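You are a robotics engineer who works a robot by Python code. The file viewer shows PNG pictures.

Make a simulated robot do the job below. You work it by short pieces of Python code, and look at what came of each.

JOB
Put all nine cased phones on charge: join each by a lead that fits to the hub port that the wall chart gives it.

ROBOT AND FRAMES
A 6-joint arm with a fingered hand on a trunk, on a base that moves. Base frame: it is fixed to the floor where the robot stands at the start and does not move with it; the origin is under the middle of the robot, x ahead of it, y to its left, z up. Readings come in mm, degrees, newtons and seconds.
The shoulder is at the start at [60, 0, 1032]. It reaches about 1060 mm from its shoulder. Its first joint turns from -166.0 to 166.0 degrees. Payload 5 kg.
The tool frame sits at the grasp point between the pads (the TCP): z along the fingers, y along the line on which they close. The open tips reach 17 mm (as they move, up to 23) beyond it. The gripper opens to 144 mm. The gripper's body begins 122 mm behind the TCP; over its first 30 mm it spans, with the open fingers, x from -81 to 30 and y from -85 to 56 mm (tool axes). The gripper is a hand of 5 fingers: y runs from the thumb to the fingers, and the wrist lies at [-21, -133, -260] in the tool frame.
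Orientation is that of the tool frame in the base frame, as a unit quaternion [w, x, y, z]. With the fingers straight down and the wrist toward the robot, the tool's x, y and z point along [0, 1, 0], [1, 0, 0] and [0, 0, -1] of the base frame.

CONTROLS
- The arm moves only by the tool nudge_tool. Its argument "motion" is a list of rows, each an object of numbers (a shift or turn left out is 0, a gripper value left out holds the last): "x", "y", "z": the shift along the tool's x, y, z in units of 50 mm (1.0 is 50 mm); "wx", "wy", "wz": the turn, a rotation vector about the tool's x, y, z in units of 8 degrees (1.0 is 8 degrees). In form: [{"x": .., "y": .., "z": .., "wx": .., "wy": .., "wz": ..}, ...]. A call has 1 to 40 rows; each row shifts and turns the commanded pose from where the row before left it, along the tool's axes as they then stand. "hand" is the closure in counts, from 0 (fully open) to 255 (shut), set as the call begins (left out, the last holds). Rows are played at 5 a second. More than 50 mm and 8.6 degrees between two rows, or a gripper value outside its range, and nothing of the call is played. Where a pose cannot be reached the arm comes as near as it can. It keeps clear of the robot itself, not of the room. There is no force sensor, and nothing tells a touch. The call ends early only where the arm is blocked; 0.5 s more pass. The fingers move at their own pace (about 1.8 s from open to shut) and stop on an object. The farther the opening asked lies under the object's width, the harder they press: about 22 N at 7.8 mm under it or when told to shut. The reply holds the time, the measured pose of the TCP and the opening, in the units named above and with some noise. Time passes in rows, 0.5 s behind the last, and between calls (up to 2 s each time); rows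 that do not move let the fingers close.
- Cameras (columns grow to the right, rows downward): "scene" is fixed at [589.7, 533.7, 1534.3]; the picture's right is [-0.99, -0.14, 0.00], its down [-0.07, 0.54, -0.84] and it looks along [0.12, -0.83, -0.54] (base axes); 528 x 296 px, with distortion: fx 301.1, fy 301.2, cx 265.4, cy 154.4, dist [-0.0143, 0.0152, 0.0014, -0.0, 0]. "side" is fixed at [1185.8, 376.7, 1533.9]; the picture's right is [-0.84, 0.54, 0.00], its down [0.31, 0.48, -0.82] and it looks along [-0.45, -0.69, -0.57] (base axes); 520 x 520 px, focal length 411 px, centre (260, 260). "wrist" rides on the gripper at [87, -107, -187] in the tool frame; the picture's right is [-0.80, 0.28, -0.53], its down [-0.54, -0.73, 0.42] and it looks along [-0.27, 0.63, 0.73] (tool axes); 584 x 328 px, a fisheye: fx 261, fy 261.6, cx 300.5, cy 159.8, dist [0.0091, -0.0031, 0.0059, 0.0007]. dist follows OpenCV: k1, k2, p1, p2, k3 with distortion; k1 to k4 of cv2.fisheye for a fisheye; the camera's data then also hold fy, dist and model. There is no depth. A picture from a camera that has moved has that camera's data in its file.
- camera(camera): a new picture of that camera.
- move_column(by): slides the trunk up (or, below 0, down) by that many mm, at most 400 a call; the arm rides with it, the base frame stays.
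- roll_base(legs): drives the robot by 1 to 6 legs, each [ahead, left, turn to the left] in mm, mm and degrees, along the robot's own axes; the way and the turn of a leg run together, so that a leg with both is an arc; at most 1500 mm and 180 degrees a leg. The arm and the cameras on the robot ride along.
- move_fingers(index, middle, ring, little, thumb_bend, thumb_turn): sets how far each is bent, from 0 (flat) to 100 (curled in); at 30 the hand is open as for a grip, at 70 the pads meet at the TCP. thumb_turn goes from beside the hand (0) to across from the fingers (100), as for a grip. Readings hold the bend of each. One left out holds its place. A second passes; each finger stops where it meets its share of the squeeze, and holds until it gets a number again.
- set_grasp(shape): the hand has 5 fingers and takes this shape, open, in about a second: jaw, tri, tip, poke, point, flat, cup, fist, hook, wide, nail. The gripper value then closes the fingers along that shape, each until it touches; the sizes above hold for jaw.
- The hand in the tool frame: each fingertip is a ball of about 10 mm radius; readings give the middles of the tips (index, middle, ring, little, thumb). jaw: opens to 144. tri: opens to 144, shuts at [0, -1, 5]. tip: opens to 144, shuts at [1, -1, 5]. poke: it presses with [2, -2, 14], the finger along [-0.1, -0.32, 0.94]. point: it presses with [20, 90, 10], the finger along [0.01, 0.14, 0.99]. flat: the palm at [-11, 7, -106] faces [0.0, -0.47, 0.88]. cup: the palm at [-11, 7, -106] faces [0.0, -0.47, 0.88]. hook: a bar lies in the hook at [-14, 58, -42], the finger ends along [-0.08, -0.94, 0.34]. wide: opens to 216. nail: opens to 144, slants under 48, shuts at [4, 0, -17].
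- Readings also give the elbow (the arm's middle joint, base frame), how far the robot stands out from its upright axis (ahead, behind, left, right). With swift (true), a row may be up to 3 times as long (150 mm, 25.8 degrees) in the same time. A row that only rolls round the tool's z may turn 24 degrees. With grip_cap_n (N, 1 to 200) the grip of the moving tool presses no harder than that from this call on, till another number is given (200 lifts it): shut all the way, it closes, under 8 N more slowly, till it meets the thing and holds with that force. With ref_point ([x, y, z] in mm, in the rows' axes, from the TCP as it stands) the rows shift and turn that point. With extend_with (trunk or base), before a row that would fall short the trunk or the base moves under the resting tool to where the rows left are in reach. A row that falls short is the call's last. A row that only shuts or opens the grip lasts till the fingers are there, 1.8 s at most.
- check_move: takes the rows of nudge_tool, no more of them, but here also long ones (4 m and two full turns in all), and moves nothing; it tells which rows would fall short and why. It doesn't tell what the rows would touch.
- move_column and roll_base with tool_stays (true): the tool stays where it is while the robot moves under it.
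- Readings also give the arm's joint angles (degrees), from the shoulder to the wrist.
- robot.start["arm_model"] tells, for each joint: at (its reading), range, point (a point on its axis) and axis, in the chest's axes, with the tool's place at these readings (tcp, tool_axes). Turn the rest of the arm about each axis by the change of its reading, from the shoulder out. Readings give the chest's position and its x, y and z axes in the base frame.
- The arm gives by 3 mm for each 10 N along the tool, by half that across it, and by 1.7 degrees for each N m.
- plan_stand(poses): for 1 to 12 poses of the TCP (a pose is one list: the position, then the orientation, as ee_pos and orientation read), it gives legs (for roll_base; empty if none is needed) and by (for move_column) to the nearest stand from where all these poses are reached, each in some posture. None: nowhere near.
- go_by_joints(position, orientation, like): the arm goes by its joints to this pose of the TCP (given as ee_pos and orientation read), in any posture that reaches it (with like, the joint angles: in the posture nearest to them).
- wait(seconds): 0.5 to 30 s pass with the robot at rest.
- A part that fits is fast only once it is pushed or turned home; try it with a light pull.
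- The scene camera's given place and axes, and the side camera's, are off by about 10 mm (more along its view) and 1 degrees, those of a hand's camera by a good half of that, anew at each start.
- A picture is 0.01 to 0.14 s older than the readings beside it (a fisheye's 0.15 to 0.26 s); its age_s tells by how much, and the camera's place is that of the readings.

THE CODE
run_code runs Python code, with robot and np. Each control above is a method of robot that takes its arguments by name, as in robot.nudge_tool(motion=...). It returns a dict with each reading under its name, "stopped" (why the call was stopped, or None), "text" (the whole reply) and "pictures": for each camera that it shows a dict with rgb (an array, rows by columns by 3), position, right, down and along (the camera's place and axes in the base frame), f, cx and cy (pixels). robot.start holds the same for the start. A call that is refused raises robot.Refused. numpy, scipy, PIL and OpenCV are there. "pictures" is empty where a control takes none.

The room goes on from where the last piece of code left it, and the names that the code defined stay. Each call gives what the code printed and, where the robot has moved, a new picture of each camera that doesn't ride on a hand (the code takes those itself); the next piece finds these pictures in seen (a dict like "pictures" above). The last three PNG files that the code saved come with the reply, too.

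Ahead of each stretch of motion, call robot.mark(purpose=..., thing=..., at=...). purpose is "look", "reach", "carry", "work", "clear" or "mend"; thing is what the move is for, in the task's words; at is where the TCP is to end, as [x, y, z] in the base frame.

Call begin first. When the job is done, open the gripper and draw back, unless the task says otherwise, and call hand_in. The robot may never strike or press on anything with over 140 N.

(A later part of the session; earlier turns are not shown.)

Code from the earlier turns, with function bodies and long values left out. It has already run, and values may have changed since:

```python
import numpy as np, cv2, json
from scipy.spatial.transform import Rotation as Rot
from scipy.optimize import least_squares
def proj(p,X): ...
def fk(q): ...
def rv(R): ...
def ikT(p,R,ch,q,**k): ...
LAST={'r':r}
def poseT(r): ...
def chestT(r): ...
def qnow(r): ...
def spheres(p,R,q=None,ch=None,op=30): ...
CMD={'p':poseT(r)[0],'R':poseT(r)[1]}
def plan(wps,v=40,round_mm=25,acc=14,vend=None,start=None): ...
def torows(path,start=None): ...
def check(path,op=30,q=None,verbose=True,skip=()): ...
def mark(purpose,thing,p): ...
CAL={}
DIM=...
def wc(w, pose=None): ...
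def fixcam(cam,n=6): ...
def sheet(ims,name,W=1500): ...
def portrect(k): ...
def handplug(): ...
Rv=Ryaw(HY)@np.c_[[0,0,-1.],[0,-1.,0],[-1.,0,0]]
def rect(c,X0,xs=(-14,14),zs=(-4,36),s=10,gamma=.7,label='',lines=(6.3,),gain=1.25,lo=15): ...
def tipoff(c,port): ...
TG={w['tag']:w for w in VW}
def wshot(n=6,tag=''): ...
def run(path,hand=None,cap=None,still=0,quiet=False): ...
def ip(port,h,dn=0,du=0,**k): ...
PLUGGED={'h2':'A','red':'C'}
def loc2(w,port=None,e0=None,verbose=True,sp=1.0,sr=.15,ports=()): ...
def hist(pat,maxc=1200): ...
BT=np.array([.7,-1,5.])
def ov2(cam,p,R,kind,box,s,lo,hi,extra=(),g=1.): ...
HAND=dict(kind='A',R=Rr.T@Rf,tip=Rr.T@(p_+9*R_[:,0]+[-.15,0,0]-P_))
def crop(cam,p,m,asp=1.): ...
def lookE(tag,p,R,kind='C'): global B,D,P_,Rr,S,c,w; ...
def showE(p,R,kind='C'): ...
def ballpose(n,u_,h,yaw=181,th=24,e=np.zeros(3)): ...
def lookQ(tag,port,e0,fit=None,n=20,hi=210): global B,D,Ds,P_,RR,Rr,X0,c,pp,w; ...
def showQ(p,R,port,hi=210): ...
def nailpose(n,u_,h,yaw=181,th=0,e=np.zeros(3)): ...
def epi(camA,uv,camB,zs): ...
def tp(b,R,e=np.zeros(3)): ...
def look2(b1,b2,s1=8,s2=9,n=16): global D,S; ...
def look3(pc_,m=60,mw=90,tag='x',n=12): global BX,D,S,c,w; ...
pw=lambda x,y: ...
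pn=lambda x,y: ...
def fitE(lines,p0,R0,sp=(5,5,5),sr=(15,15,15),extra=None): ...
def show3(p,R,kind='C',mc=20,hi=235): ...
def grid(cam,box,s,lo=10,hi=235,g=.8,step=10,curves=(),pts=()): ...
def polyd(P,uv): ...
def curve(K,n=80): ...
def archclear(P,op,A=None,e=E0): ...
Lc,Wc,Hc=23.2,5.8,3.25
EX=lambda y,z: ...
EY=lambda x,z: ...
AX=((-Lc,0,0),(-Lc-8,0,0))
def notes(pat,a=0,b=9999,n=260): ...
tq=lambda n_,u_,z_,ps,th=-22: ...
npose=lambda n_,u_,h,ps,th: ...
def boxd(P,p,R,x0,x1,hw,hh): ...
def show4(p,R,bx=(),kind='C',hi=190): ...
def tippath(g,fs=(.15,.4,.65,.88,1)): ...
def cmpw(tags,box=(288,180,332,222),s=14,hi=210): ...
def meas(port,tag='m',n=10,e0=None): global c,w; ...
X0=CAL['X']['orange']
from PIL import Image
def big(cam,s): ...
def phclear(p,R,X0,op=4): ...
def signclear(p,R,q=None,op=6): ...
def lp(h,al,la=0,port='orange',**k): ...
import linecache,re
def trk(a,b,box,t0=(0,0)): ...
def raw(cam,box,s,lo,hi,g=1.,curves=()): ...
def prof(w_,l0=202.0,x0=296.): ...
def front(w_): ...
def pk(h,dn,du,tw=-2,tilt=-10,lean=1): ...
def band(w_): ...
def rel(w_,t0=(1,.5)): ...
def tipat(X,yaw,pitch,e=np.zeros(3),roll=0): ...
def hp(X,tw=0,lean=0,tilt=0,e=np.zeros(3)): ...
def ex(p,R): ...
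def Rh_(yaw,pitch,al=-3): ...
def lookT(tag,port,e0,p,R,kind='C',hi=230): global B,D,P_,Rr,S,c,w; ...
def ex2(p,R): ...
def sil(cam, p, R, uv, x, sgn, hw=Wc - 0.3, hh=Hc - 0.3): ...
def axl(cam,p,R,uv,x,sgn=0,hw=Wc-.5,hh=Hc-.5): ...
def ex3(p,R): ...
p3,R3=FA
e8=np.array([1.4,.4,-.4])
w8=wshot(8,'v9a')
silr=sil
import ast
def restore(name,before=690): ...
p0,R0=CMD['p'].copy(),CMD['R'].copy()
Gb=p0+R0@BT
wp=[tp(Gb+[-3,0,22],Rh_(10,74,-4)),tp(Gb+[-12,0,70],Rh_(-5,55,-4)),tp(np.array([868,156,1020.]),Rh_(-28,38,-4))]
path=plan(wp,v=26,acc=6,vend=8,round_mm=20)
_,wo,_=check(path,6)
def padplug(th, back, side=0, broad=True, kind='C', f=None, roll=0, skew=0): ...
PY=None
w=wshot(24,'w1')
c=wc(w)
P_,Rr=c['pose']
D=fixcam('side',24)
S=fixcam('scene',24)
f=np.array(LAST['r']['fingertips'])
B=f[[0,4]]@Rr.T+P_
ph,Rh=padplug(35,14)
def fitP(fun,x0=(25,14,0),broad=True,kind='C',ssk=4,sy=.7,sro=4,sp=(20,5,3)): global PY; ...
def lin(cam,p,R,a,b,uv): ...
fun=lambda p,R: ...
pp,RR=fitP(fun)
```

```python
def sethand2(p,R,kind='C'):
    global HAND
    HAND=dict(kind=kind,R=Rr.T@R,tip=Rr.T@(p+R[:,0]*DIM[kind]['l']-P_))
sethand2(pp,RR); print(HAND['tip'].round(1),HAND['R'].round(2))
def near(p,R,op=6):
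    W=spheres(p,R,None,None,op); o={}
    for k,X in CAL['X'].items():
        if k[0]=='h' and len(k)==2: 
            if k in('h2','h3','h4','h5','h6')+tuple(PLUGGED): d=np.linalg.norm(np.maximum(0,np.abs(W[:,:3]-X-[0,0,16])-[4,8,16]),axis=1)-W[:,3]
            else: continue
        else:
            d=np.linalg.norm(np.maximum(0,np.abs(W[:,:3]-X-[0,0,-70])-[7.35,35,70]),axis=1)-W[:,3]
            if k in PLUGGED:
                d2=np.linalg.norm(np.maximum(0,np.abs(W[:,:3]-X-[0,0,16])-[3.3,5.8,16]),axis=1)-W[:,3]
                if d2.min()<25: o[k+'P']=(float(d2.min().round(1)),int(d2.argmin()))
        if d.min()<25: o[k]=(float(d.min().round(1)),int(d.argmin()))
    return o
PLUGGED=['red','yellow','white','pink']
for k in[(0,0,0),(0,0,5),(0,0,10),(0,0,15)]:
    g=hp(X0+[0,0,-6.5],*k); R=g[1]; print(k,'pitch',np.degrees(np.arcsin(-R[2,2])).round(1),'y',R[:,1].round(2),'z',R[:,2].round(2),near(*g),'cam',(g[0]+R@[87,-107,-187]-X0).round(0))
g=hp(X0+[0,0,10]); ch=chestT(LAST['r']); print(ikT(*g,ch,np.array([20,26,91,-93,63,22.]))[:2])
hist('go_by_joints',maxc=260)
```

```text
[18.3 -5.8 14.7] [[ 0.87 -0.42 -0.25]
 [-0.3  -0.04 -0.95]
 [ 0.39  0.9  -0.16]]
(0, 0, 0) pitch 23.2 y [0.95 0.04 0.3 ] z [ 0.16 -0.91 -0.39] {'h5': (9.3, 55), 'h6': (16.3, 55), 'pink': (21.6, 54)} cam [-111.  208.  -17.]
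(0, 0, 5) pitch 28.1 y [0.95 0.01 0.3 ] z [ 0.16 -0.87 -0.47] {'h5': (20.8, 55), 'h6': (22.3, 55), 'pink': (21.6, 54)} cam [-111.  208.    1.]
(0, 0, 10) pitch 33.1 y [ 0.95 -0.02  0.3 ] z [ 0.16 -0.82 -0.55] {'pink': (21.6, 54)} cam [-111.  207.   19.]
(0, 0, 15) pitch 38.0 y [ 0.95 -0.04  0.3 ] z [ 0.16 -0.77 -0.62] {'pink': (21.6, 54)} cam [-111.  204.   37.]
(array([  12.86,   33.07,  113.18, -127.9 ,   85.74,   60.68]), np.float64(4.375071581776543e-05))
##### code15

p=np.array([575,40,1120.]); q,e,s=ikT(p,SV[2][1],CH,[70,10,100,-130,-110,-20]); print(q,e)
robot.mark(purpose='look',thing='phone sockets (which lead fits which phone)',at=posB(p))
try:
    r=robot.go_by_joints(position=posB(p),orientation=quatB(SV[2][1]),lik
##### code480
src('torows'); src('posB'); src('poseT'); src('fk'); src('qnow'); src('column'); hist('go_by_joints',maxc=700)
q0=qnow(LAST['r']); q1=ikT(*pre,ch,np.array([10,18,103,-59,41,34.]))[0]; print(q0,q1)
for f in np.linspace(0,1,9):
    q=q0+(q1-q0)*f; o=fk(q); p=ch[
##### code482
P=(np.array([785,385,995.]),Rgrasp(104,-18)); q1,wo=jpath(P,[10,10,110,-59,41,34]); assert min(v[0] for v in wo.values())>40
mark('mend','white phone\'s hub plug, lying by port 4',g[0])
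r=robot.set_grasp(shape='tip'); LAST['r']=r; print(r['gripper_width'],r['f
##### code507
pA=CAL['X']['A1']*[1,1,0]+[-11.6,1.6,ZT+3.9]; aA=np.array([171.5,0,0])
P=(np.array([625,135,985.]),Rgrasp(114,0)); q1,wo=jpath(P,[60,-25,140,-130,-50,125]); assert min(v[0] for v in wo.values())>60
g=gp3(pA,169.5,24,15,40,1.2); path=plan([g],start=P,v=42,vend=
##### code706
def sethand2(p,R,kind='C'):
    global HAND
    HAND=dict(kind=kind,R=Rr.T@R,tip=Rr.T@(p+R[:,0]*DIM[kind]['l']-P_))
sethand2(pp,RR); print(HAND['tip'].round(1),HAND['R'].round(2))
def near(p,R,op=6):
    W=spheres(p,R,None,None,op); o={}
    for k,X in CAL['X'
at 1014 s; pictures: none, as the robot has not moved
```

```python
X0=CAL['X']['orange']; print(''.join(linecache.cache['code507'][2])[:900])
for k in[(0,0,0),(0,8,0),(0,0,10),(0,8,10)]:
    g=hp(X0+[0,0,-6.5],*k); R=g[1]; print(k,'pitch',np.degrees(np.arcsin(-R[2,2])).round(1),near(*g),'cam',(g[0]+R@[87,-107,-187]-X0).round(0))
g=hp(X0+[-6,0,22]); q1=ikT(*g,ch,np.array([20,26,91,-93,63,22.]))[0]; q0=qnow(LAST['r']); print(q0,q1.round(0))
def wristpath(q0,q1,Pfun,n,wf=None):
    # wrist joints interpolated, arm joints solved so that the pad point follows Pfun(f)
    out=[]; qa=q0[:3].copy(); ch=chestT(LAST['r'])
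    for f in np.linspace(0,1,n+1)[1:]:
        s=f*f*(3-2*f); qw=q0[3:]+(q1[3:]-q0[3:])*s if wf is None else wf(s)
        def pose(a): o=fk(np.r_[a,qw]); return ch[0]+ch[1]@o[0],ch[1]@o[1]
        qa=least_squares(lambda a:(lambda p,R:p+R@BT-Pfun(s))(*pose(a)),qa).x; out.append(pose(qa))
    return out
a=CMD['p']+CMD['R']@BT; b=g[0]+g[1]@BT; q0c=ikT(CMD['p'],CMD['R'],ch,q0)[0]
path=wristpath(q0c,q1,lambda s:a+(b-a)*s+[0,0,22*np.sin(np.pi*s)],16); e_,wo,qs=check(path,6); print(qs.round(0).astype(int).tolist()); print([near(*p_) for p_ in path[6::3]]); print([(round(np.degrees(np.arcsin(-R[2,2]))),round(np.degrees(np.arctan2(-R[0,1],R[1,1])))) for _,R in path])
print(robot.check_move(motion=torows(path))['text'][:300])
```

```text
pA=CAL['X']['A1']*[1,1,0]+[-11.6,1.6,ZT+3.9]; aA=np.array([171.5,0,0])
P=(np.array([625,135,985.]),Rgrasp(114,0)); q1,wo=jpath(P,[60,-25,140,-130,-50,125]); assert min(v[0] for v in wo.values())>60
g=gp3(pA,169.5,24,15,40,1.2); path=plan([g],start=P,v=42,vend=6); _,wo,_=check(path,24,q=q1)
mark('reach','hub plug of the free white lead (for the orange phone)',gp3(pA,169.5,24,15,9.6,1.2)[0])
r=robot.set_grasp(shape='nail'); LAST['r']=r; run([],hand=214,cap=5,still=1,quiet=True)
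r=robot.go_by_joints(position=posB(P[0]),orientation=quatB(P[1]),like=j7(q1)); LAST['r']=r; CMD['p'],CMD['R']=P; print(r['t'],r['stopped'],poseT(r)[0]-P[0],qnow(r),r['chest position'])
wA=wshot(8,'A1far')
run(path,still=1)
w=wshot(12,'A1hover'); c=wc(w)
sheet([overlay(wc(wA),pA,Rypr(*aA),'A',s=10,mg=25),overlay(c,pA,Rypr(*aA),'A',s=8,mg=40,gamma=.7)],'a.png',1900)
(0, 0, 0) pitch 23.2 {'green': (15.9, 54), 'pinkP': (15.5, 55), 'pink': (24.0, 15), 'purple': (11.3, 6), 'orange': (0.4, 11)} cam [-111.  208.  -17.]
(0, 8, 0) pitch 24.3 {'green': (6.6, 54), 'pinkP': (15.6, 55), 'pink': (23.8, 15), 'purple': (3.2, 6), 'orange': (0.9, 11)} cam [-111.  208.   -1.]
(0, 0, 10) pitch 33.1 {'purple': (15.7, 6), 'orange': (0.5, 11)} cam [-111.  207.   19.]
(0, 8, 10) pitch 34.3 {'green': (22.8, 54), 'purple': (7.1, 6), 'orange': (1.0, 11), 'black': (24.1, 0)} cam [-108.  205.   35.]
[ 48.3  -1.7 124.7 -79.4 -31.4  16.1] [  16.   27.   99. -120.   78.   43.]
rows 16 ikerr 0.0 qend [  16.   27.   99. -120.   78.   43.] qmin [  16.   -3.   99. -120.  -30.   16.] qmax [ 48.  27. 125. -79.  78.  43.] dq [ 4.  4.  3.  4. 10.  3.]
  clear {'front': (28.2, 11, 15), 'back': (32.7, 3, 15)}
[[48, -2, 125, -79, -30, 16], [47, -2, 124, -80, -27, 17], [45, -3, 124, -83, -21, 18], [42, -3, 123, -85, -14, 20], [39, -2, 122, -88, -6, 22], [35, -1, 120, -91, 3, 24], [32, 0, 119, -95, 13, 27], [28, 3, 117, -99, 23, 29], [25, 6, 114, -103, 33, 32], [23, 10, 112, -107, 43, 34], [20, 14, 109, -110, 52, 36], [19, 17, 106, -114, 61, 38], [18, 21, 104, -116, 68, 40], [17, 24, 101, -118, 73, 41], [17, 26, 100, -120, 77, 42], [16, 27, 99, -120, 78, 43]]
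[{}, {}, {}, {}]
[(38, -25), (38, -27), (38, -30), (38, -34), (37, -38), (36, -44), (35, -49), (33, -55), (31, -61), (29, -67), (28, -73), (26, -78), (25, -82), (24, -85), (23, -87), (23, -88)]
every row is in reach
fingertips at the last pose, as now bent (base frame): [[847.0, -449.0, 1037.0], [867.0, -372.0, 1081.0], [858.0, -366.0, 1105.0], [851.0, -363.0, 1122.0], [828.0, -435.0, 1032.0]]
at 1014 s; pictures: scene, side
```

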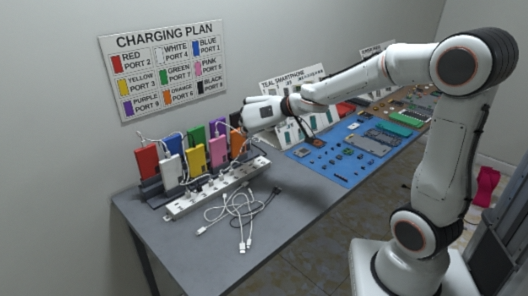

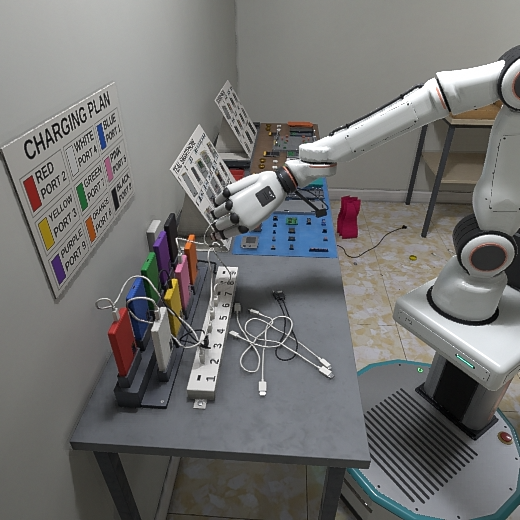

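```python
g=hp(X0+[-3,0,14],0,3,6); q1=ikT(*g,ch,q1)[0]; b=g[0]+g[1]@BT
path=wristpath(q0c,q1,lambda s:a+(b-a)*s+[0,0,26*np.sin(np.pi*s)],16); path[-1]=g; check(path,6); print([near(*p_) for p_ in path[9::2]]); assert 'every row' in robot.check_move(motion=torows(path))['text']
mark('carry','phone plug to the orange phone',hp(X0)[0]); run(path,still=1)
RV=[]; lookQ('w2','orange',np.array([0,1.,1.])); S=fixcam('scene',20)
sheet([grid(c,(180,100,400,300),5,step=20),grid(D,(150,190,260,320),6),ov2(S,pp,RR,'C',crop(S,pp+[0,0,10],11),20,10,240,[portrect('orange')],g=.9)],'b.png',1960)
```

```text
rows 16 ikerr 0.0 qend [  18.   25.   97. -111.   71.   41.] qmin [  18.   -3.   97. -111.  -30.   16.] qmax [ 48.  25. 125. -79.  71.  41.] dq [ 3.  4.  3.  4. 10.  3.]
  clear {'front': (20.2, 11, 15), 'back': (25.2, 3, 15)}
[{}, {}, {}, {'orange': (20.9, 11)}]
t 1018.1 at [ 937.1  158.9 1029.6] err [ 0.22  1.46 -2.64] rot [-0.38  0.19  0.51] w 2.8 tips [3.7, 10.2, 6.2] [1.1, -12.6, 3.9] q [  18.   25.   98. -112.   71.   41.] cz 1031.1
w2 err [ 1.73  0.8  -1.  ] sd [0.24 0.21 0.19] read [ 0.2  1.5 -2.6] w 2.8 [ 3.7 10.2  6.2] [  1.1 -12.6   3.9] balls [[10.0, 0.8, 33.4], [-12.9, 1.1, 31.0]] pitch 29.4 yaw -89.0
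tip-socket [-1.29  0.68 13.01] lat -0.79 along -1.23 plug rot [5.7 3.1 0.5]
at 1018 s; pictures: scene, side, a.png, b.png
```

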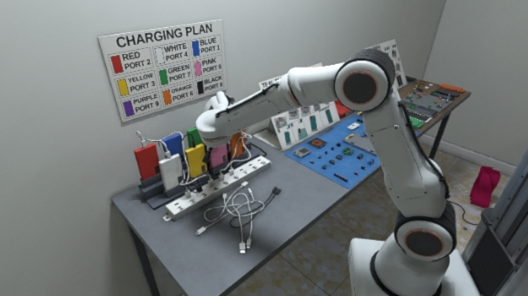

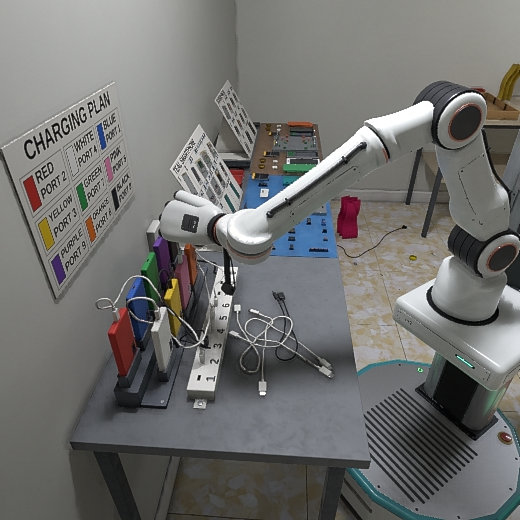

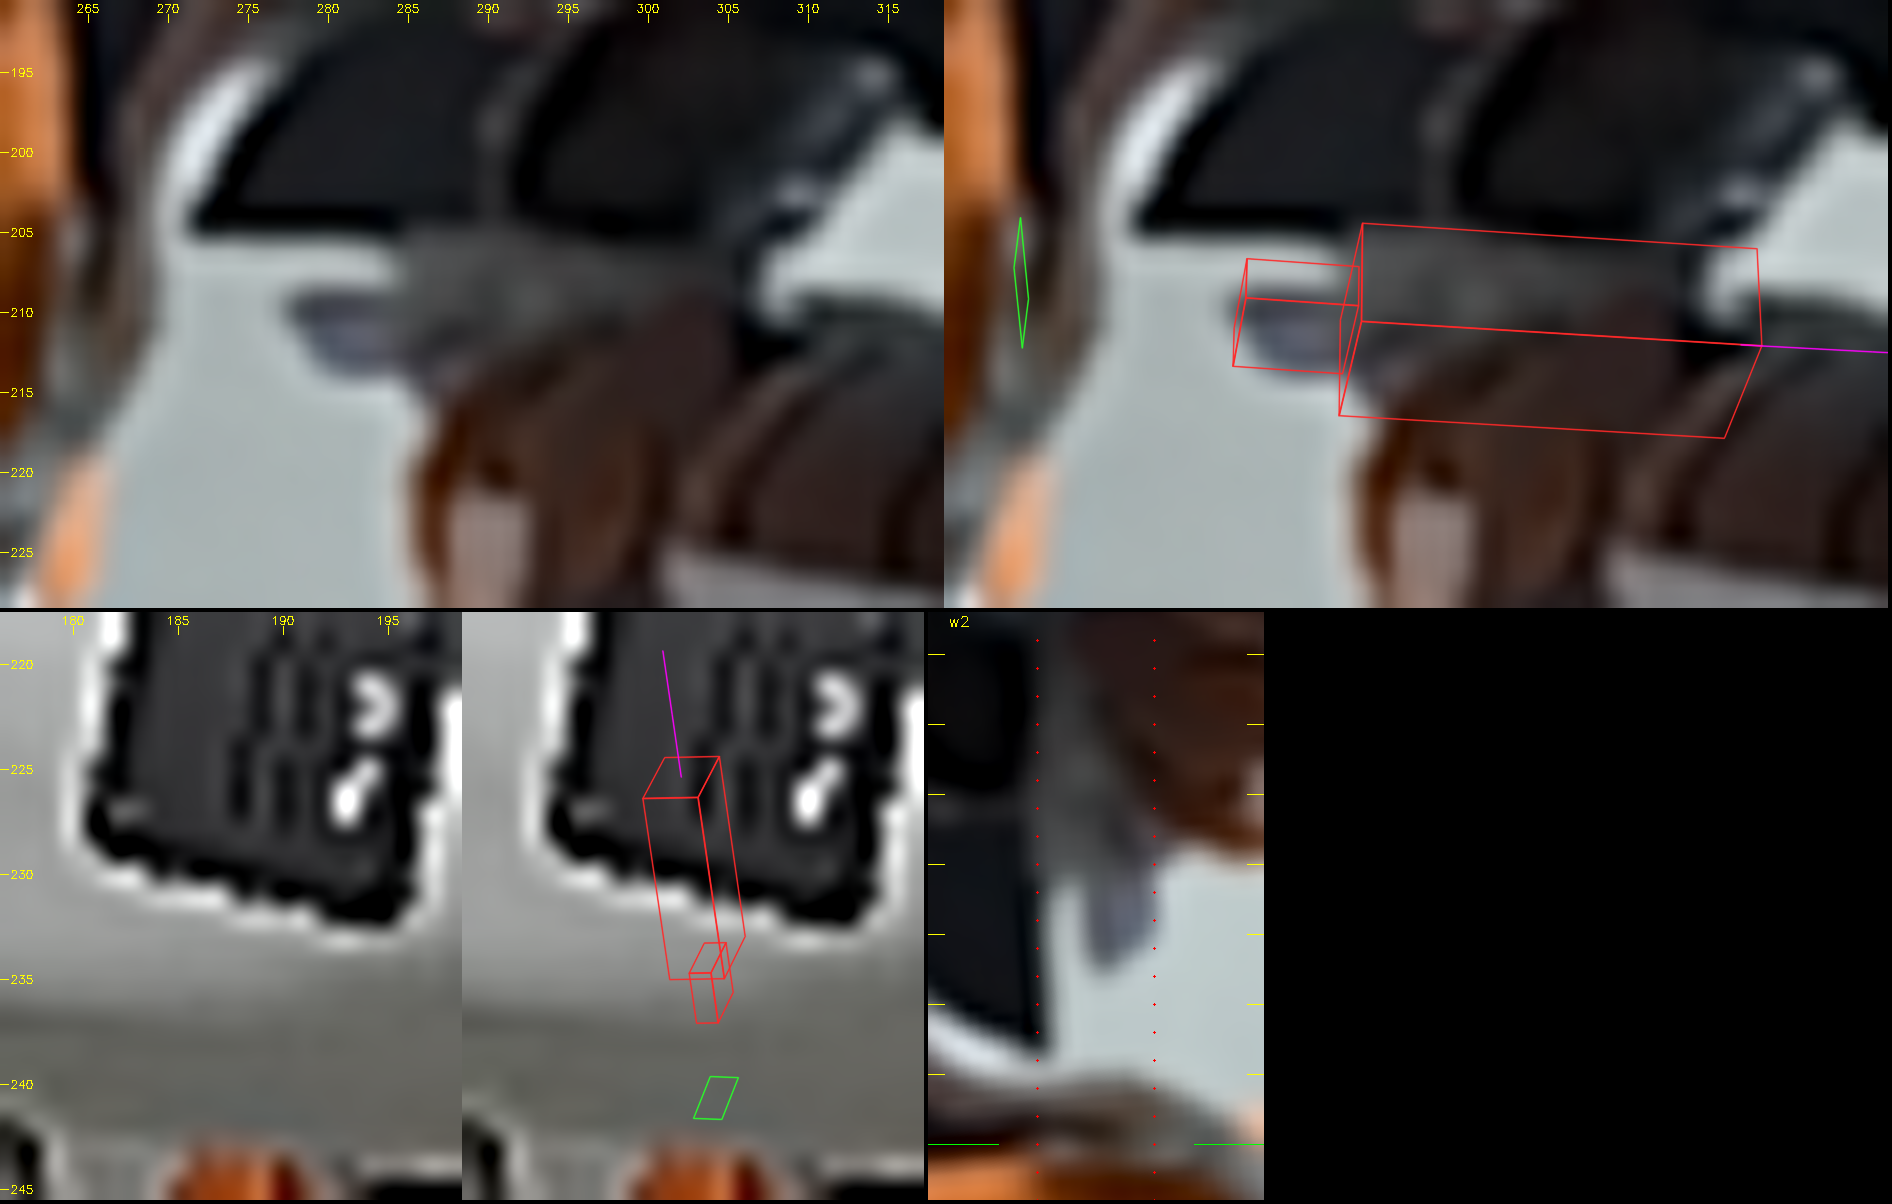

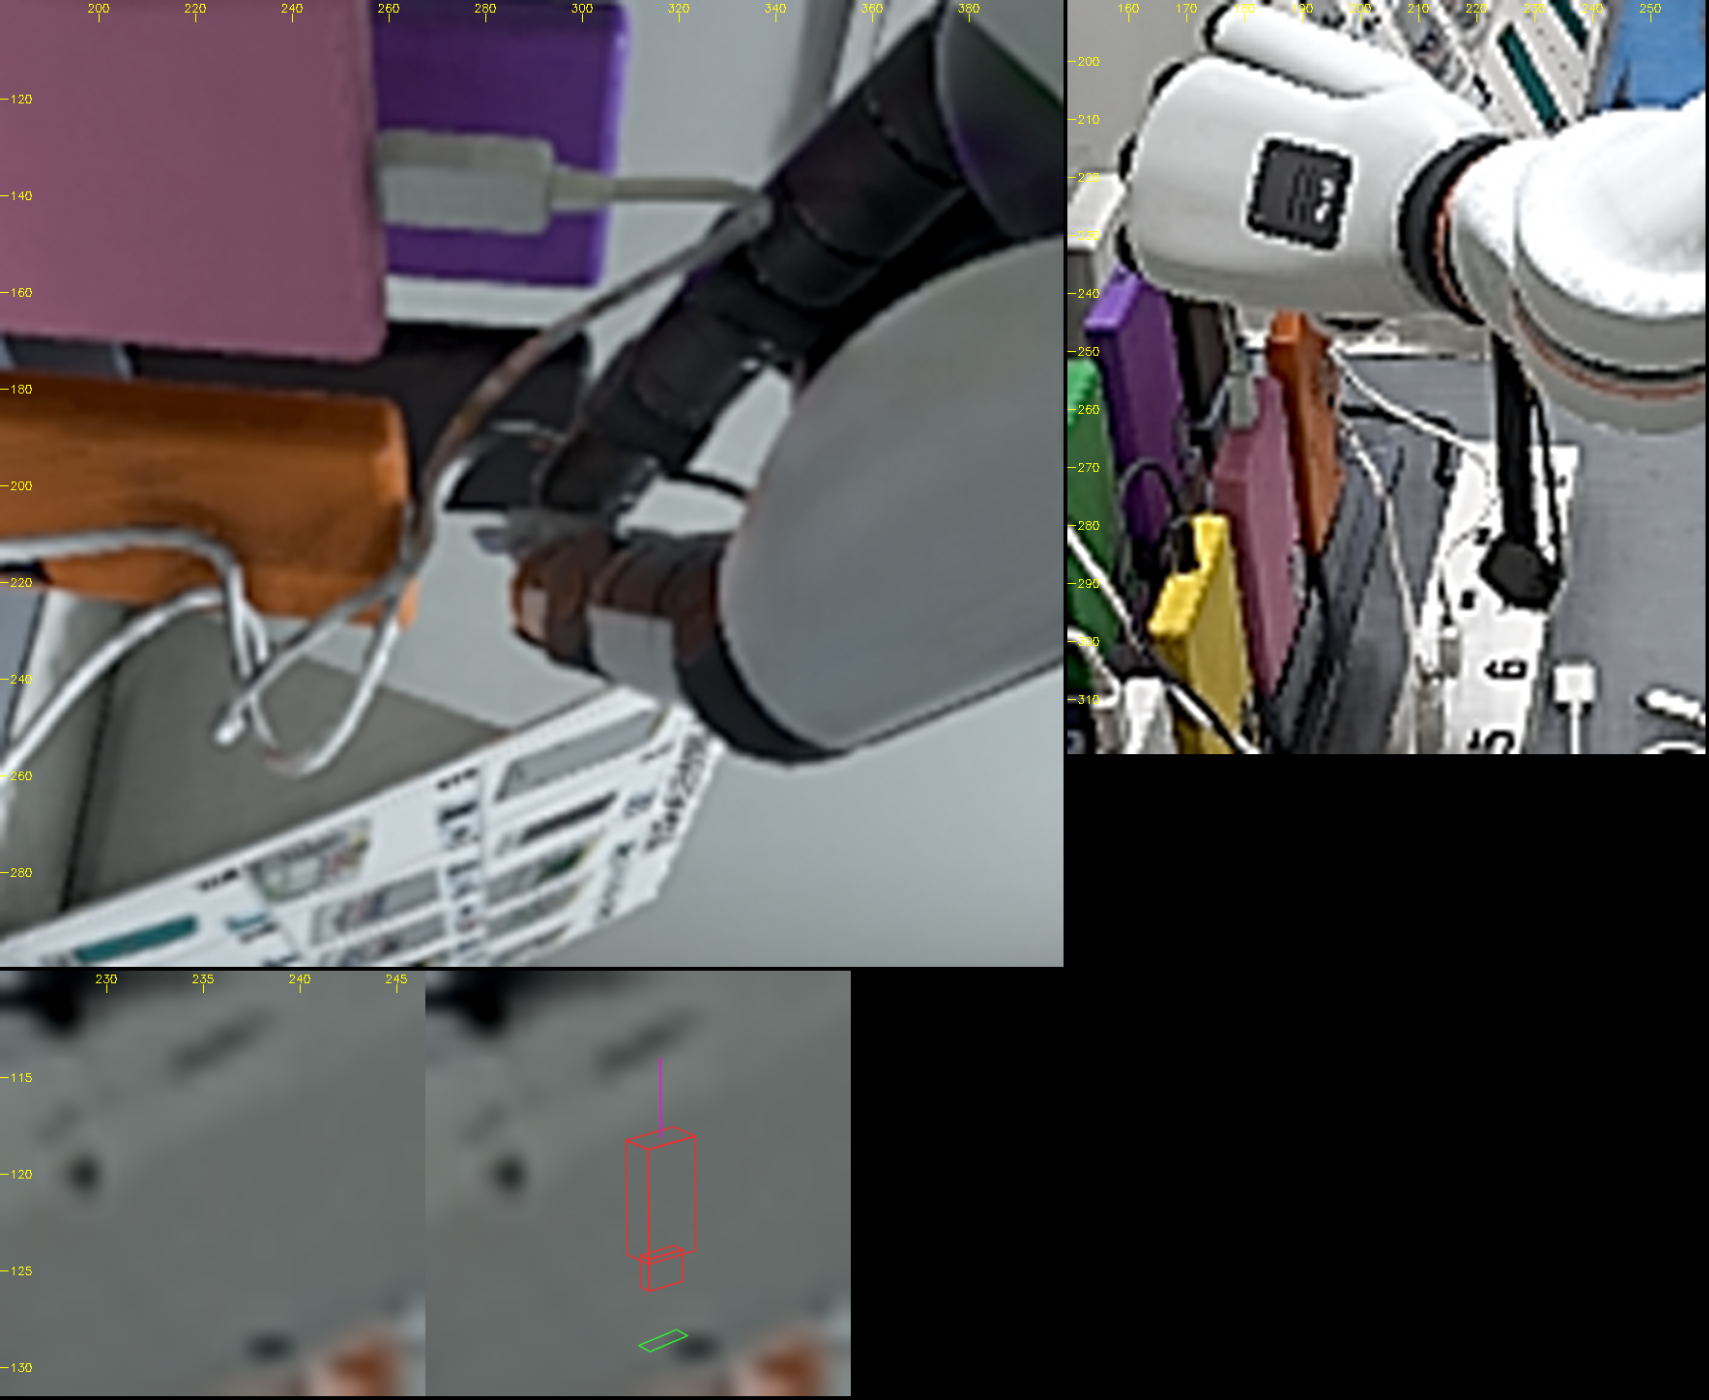

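```python
w=wshot(40,'w2b'); c=loc2(w,'orange',e0=np.array([1.5,.8,-1.]),verbose=False); P_,Rr=c['pose']; print(c['err'].round(2))
def cor(cam,p,R,pt,uv): return proj(cam,p+R@np.array(pt,float))[0]-np.array(uv)
ph,Rh=handplug(); pp,RR=P_+Rr@ph,Rr@Rh; print('near side y sign',np.sign((c['position']-pp)@RR))
ny,nz=np.sign((c['position']-pp)@RR)[1:]
fun=lambda p,R:np.r_[[silr(c,p,R,(287,204.4),-2,-1)/.5,silr(c,p,R,(296,204.9),-10,-1)/.5,silr(c,p,R,(303,205.6),-18,-1)/.8,silr(c,p,R,(286.3,216.2),-1,1)/.6,silr(c,p,R,(281,208.5),4,-1,3.7,1.)/.4,silr(c,p,R,(282,214.1),3,1,3.7,1.)/.4,
  axl(c,p,R,(284.5,207),0,-1)/.6,axl(c,p,R,(307.3,208),-Lc,-1)/1.2],cor(c,p,R,(6.5,ny*3.9,-nz*.9),(277.3,208.9))/.6,cor(c,p,R,(6.5,-ny*3.9,nz*.9),(280,214))/.7]
pp,RR=fitP(fun,x0=(45,13,0),ssk=2.5,sro=4); print('tip',(pp+6.5*RR[:,0]-X0).round(1),'rot',np.degrees(rv(RR@Rv.T)).round(1),np.degrees(rv(RR@np.diag([1,-1,-1])@Rv.T)).round(1))
sheet([ov2(c,pp,RR,'C',(272,197,316,223),22,10,200,[portrect('orange')],g=.8),ov2(wc(TG['w1']),*(lambda P,R:(P+R@Rr.T@(pp-P_),R@Rr.T@RR))(*wc(TG['w1'])['pose']),'C',(272,197,316,223),22,10,200,g=.8)],'a.png',1960)
```

```text
[ 1.84  0.7  -1.09]
near side y sign [ 1. -1.  1.]
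th,back,side,skew,roll,dy [47.9 12.6 -0.9 -1.  -1.4  0.1] sd [3.2 0.7 1.3 2.  3.3 0.7] res [ 1.9  0.5 -0.9 -0.8 -0.6  0.2  2.  -0.4  0.9 -1.   0.   0.1]
tip [ 0.2 -4.  13.7] rot [-17.4  -4.4   0.1] [   6.9  -27.1 -177.7]
at 1018 s; pictures: a.png
```

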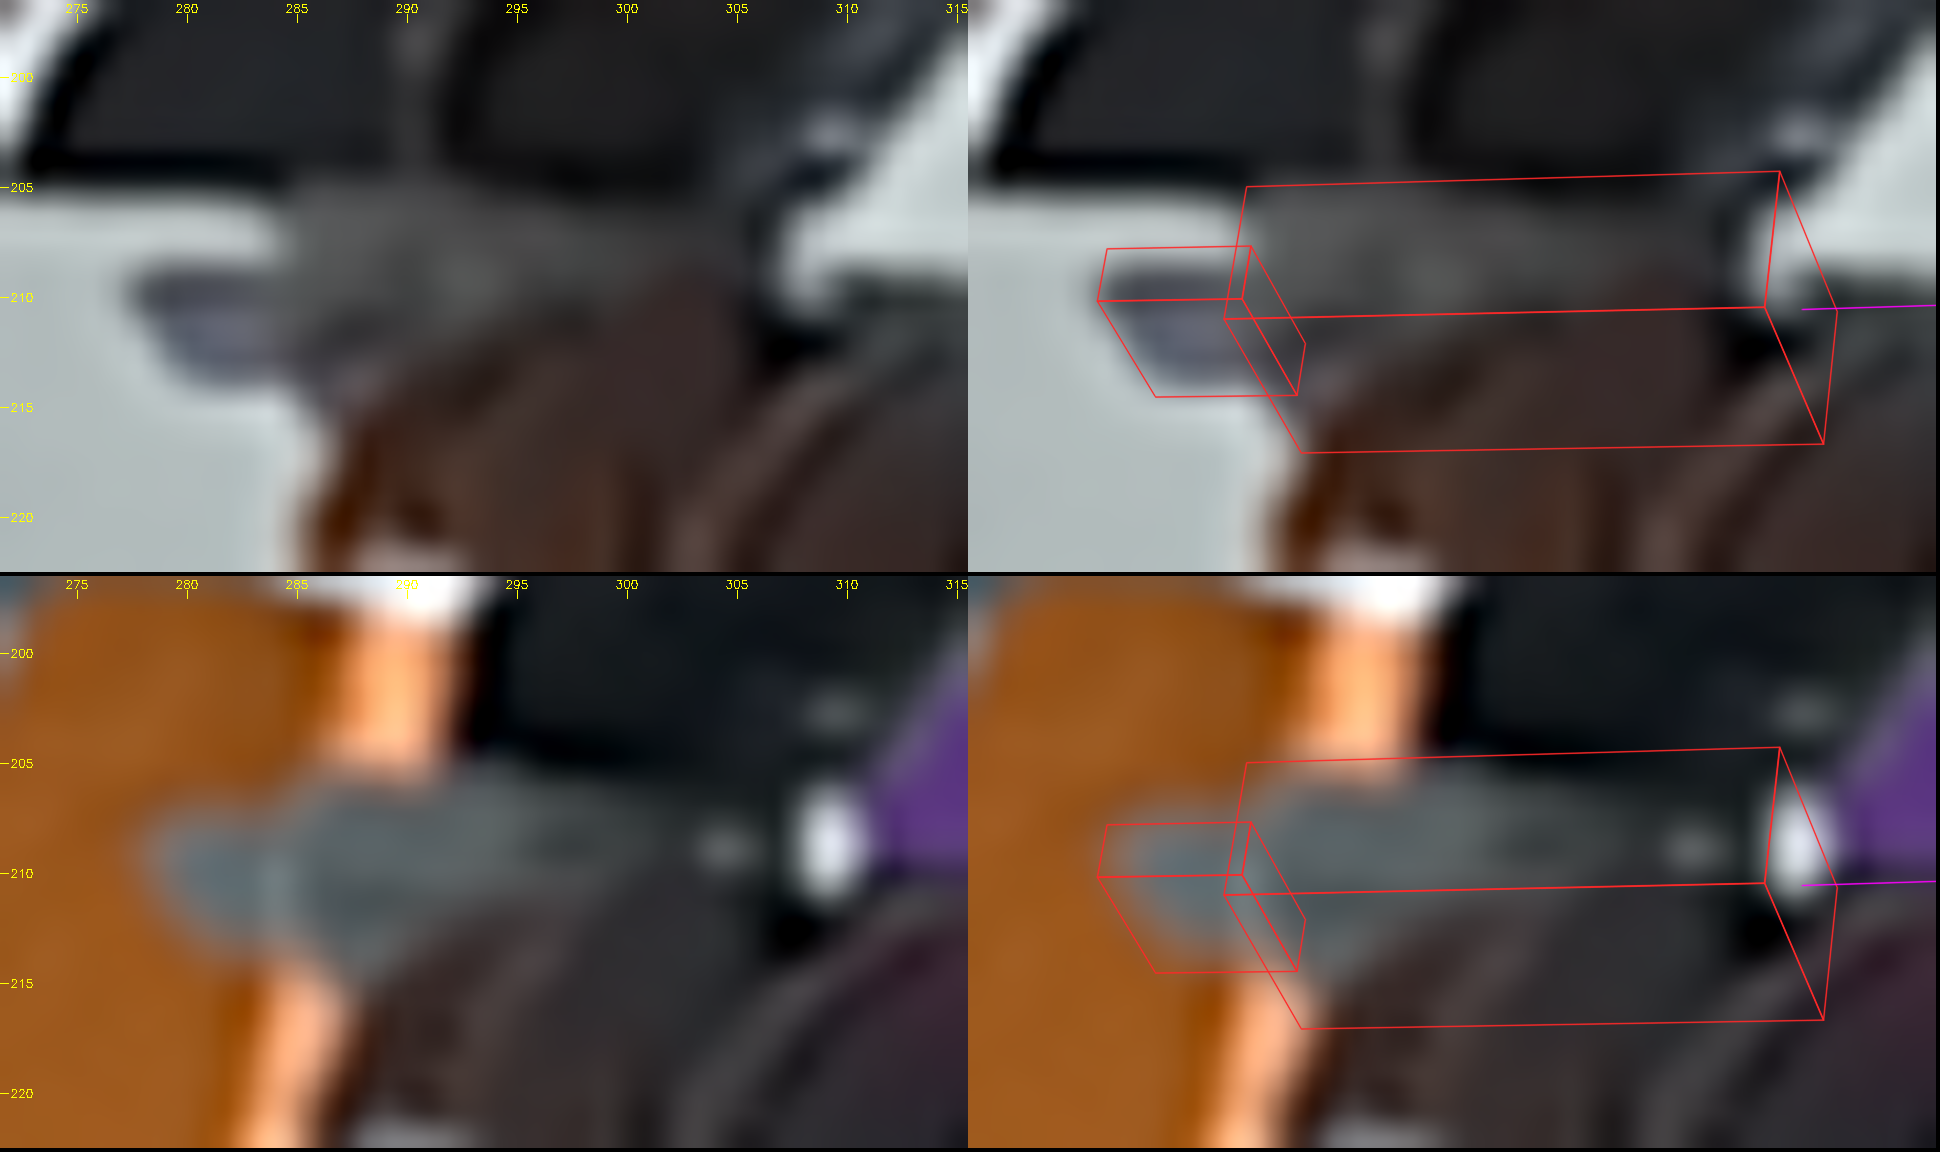

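```python
sethand2(pp,RR); ERR=np.array([1.7,.8,-1.]); g=ip('orange',7); print(near(*g),near(*ip('orange',-6.5)))
path=tippath(g,(.08,.25,.5,.75,.93,1)); check(path,6); assert 'every row' in robot.check_move(motion=torows(path))['text']; run(path,still=1,quiet=True)
def lookW(tag,port,e0,n=24,ports=()):
    global w,c,P_,Rr,B,pp,RR,X0
    w=wshot(n,tag); c=loc2(w,port,e0=np.array(e0,float),verbose=False,ports=ports); P_,Rr=c['pose']; f=np.array(LAST['r']['fingertips']); B=f[[0,4]]@Rr.T+P_; X0=CAL['X'][port]; k=HAND['kind']
    print(tag,'err',c['err'].round(2),'sd',c['sd'].round(2),'read',(poseT(LAST['r'])[0]-CMD['p']).round(1),'w',LAST['r']['gripper_width'],f[0],f[4],'balls',(B-X0).round(1).tolist(),'pitch',np.degrees(np.arcsin(-Rr[2,2])).round(1),'yaw',np.degrees(np.arctan2(-Rr[0,1],Rr[1,1])).round(1)); tipoff(c,port)
    ph,Rh=handplug(); pp,RR=P_+Rr@ph,Rr@Rh; u,v=proj(c,pp)[0].astype(int)
    RV.append(rect(c,X0,zs=(-8,26),xs=(-12,12),s=18,gain=1.6,lo=15,gamma=.85,label=tag,lines={'C':(2.7,),'A':(6.3,),'B':(2.6,)}[k]))
    sheet([ov2(c,pp,RR,k,(u-24,v-16,u+24,v+14),20,10,210,[portrect(port)],g=.8)]+RV[-3:]+[grid(c,(u-70,v-60,u+50,v+60),5,step=20)],'a.png',1960)
RV=[]; lookW('w3','orange',ERR)
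```

```text
{'purple': (21.6, 3), 'orange': (15.7, 11)} {'purple': (15.8, 4), 'orange': (3.3, 11)}
rows 6 ikerr 0.0 qend [ 23.  20.  95. -87.  56.  35.] qmin [  18.   20.   95. -110.   56.   35.] qmax [ 23.  25.  98. -87.  70.  41.] dq [1. 1. 1. 6. 4. 2.]
  clear {'front': (15.1, 11, 5), 'back': (21.6, 3, 5)}
w3 err [ 1.07  0.12 -0.17] sd [0.23 0.18 0.23] read [ 0.9 -0.3 -1.5] w 2.8 [ 3.7 10.2  6.2] [  1.1 -12.6   3.9] balls [[10.8, -1.8, 27.2], [-12.3, -1.3, 26.8]] pitch 47.0 yaw -92.3
tip-socket [-0.65 -0.77  7.84] lat -0.95 along 0.32 plug rot [-0.2  0.1  0.4]
at 1020 s; pictures: scene, side, a.png
```

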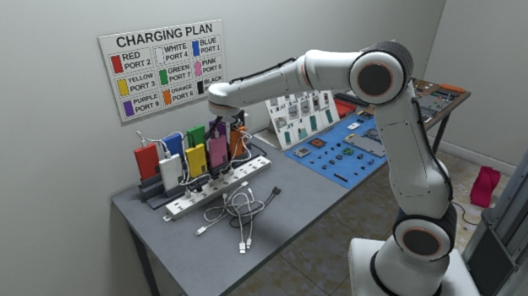

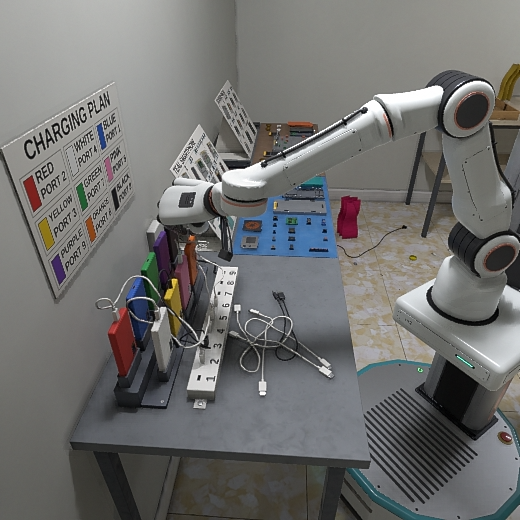

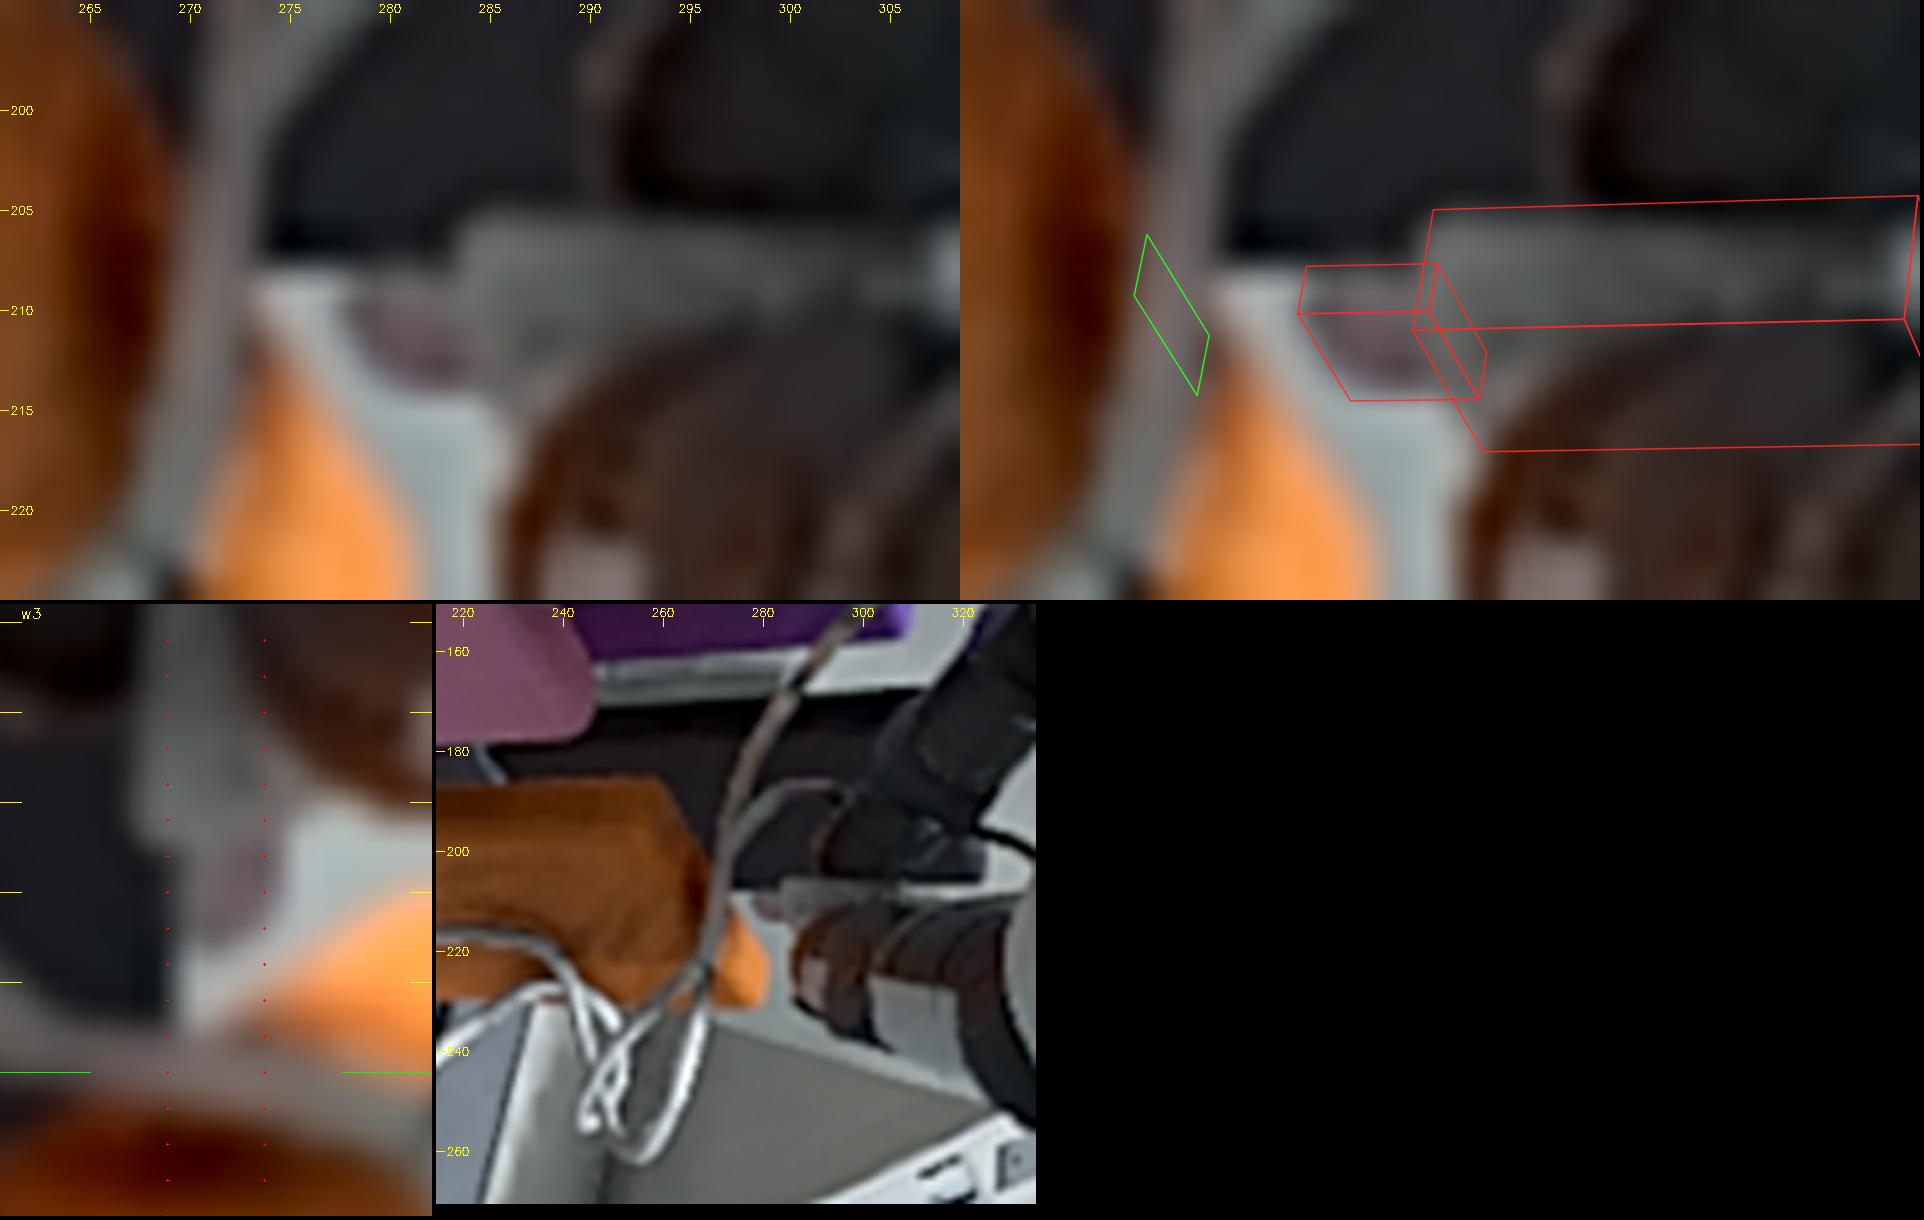

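```python
ERR=np.array([1.1,.15,-.2]); mark('work','phone plug into the orange phone',ip('orange',-6.5)[0])
run([ip('orange',h,du=.5,tilt=t) for h,t in((6,2),(3.5,4),(2,5))],still=1,quiet=True); o,er=meas('orange','w4',16); print(o.round(2),er.round(2)); ERR=np.r_[er[:2],ERR[2]]
run([ip('orange',h,du=du,tilt=t,tw=tw) for h,du,t,tw in((1.2,.5,5,0),(.2,.5,5,0),(-.7,.4,5,2),(-1.3,.1,4,-2),(-1.9,-.1,2.5,1),(-2.4,-.1,1,0))],still=1,quiet=True); lookW('w5','orange',ERR+[0,0,.5])
```

```text
[-0.32  0.83  2.67] [0.91 0.63 0.48]
w5 err [0.97 0.88 1.89] sd [0.22 0.17 0.25] read [0.3 0.4 0.2] w 2.8 [ 3.6 11.1  6.7] [ -0.3 -12.3   4.5] balls [[12.4, -1.8, 18.8], [-11.4, -2.2, 19.1]] pitch 48.0 yaw -92.5
tip-socket [ 0.05  0.08 -0.31] lat 0.08 along -0.04 plug rot [0.8 0.  0.4]
at 1023 s; pictures: scene, side, a.png
```

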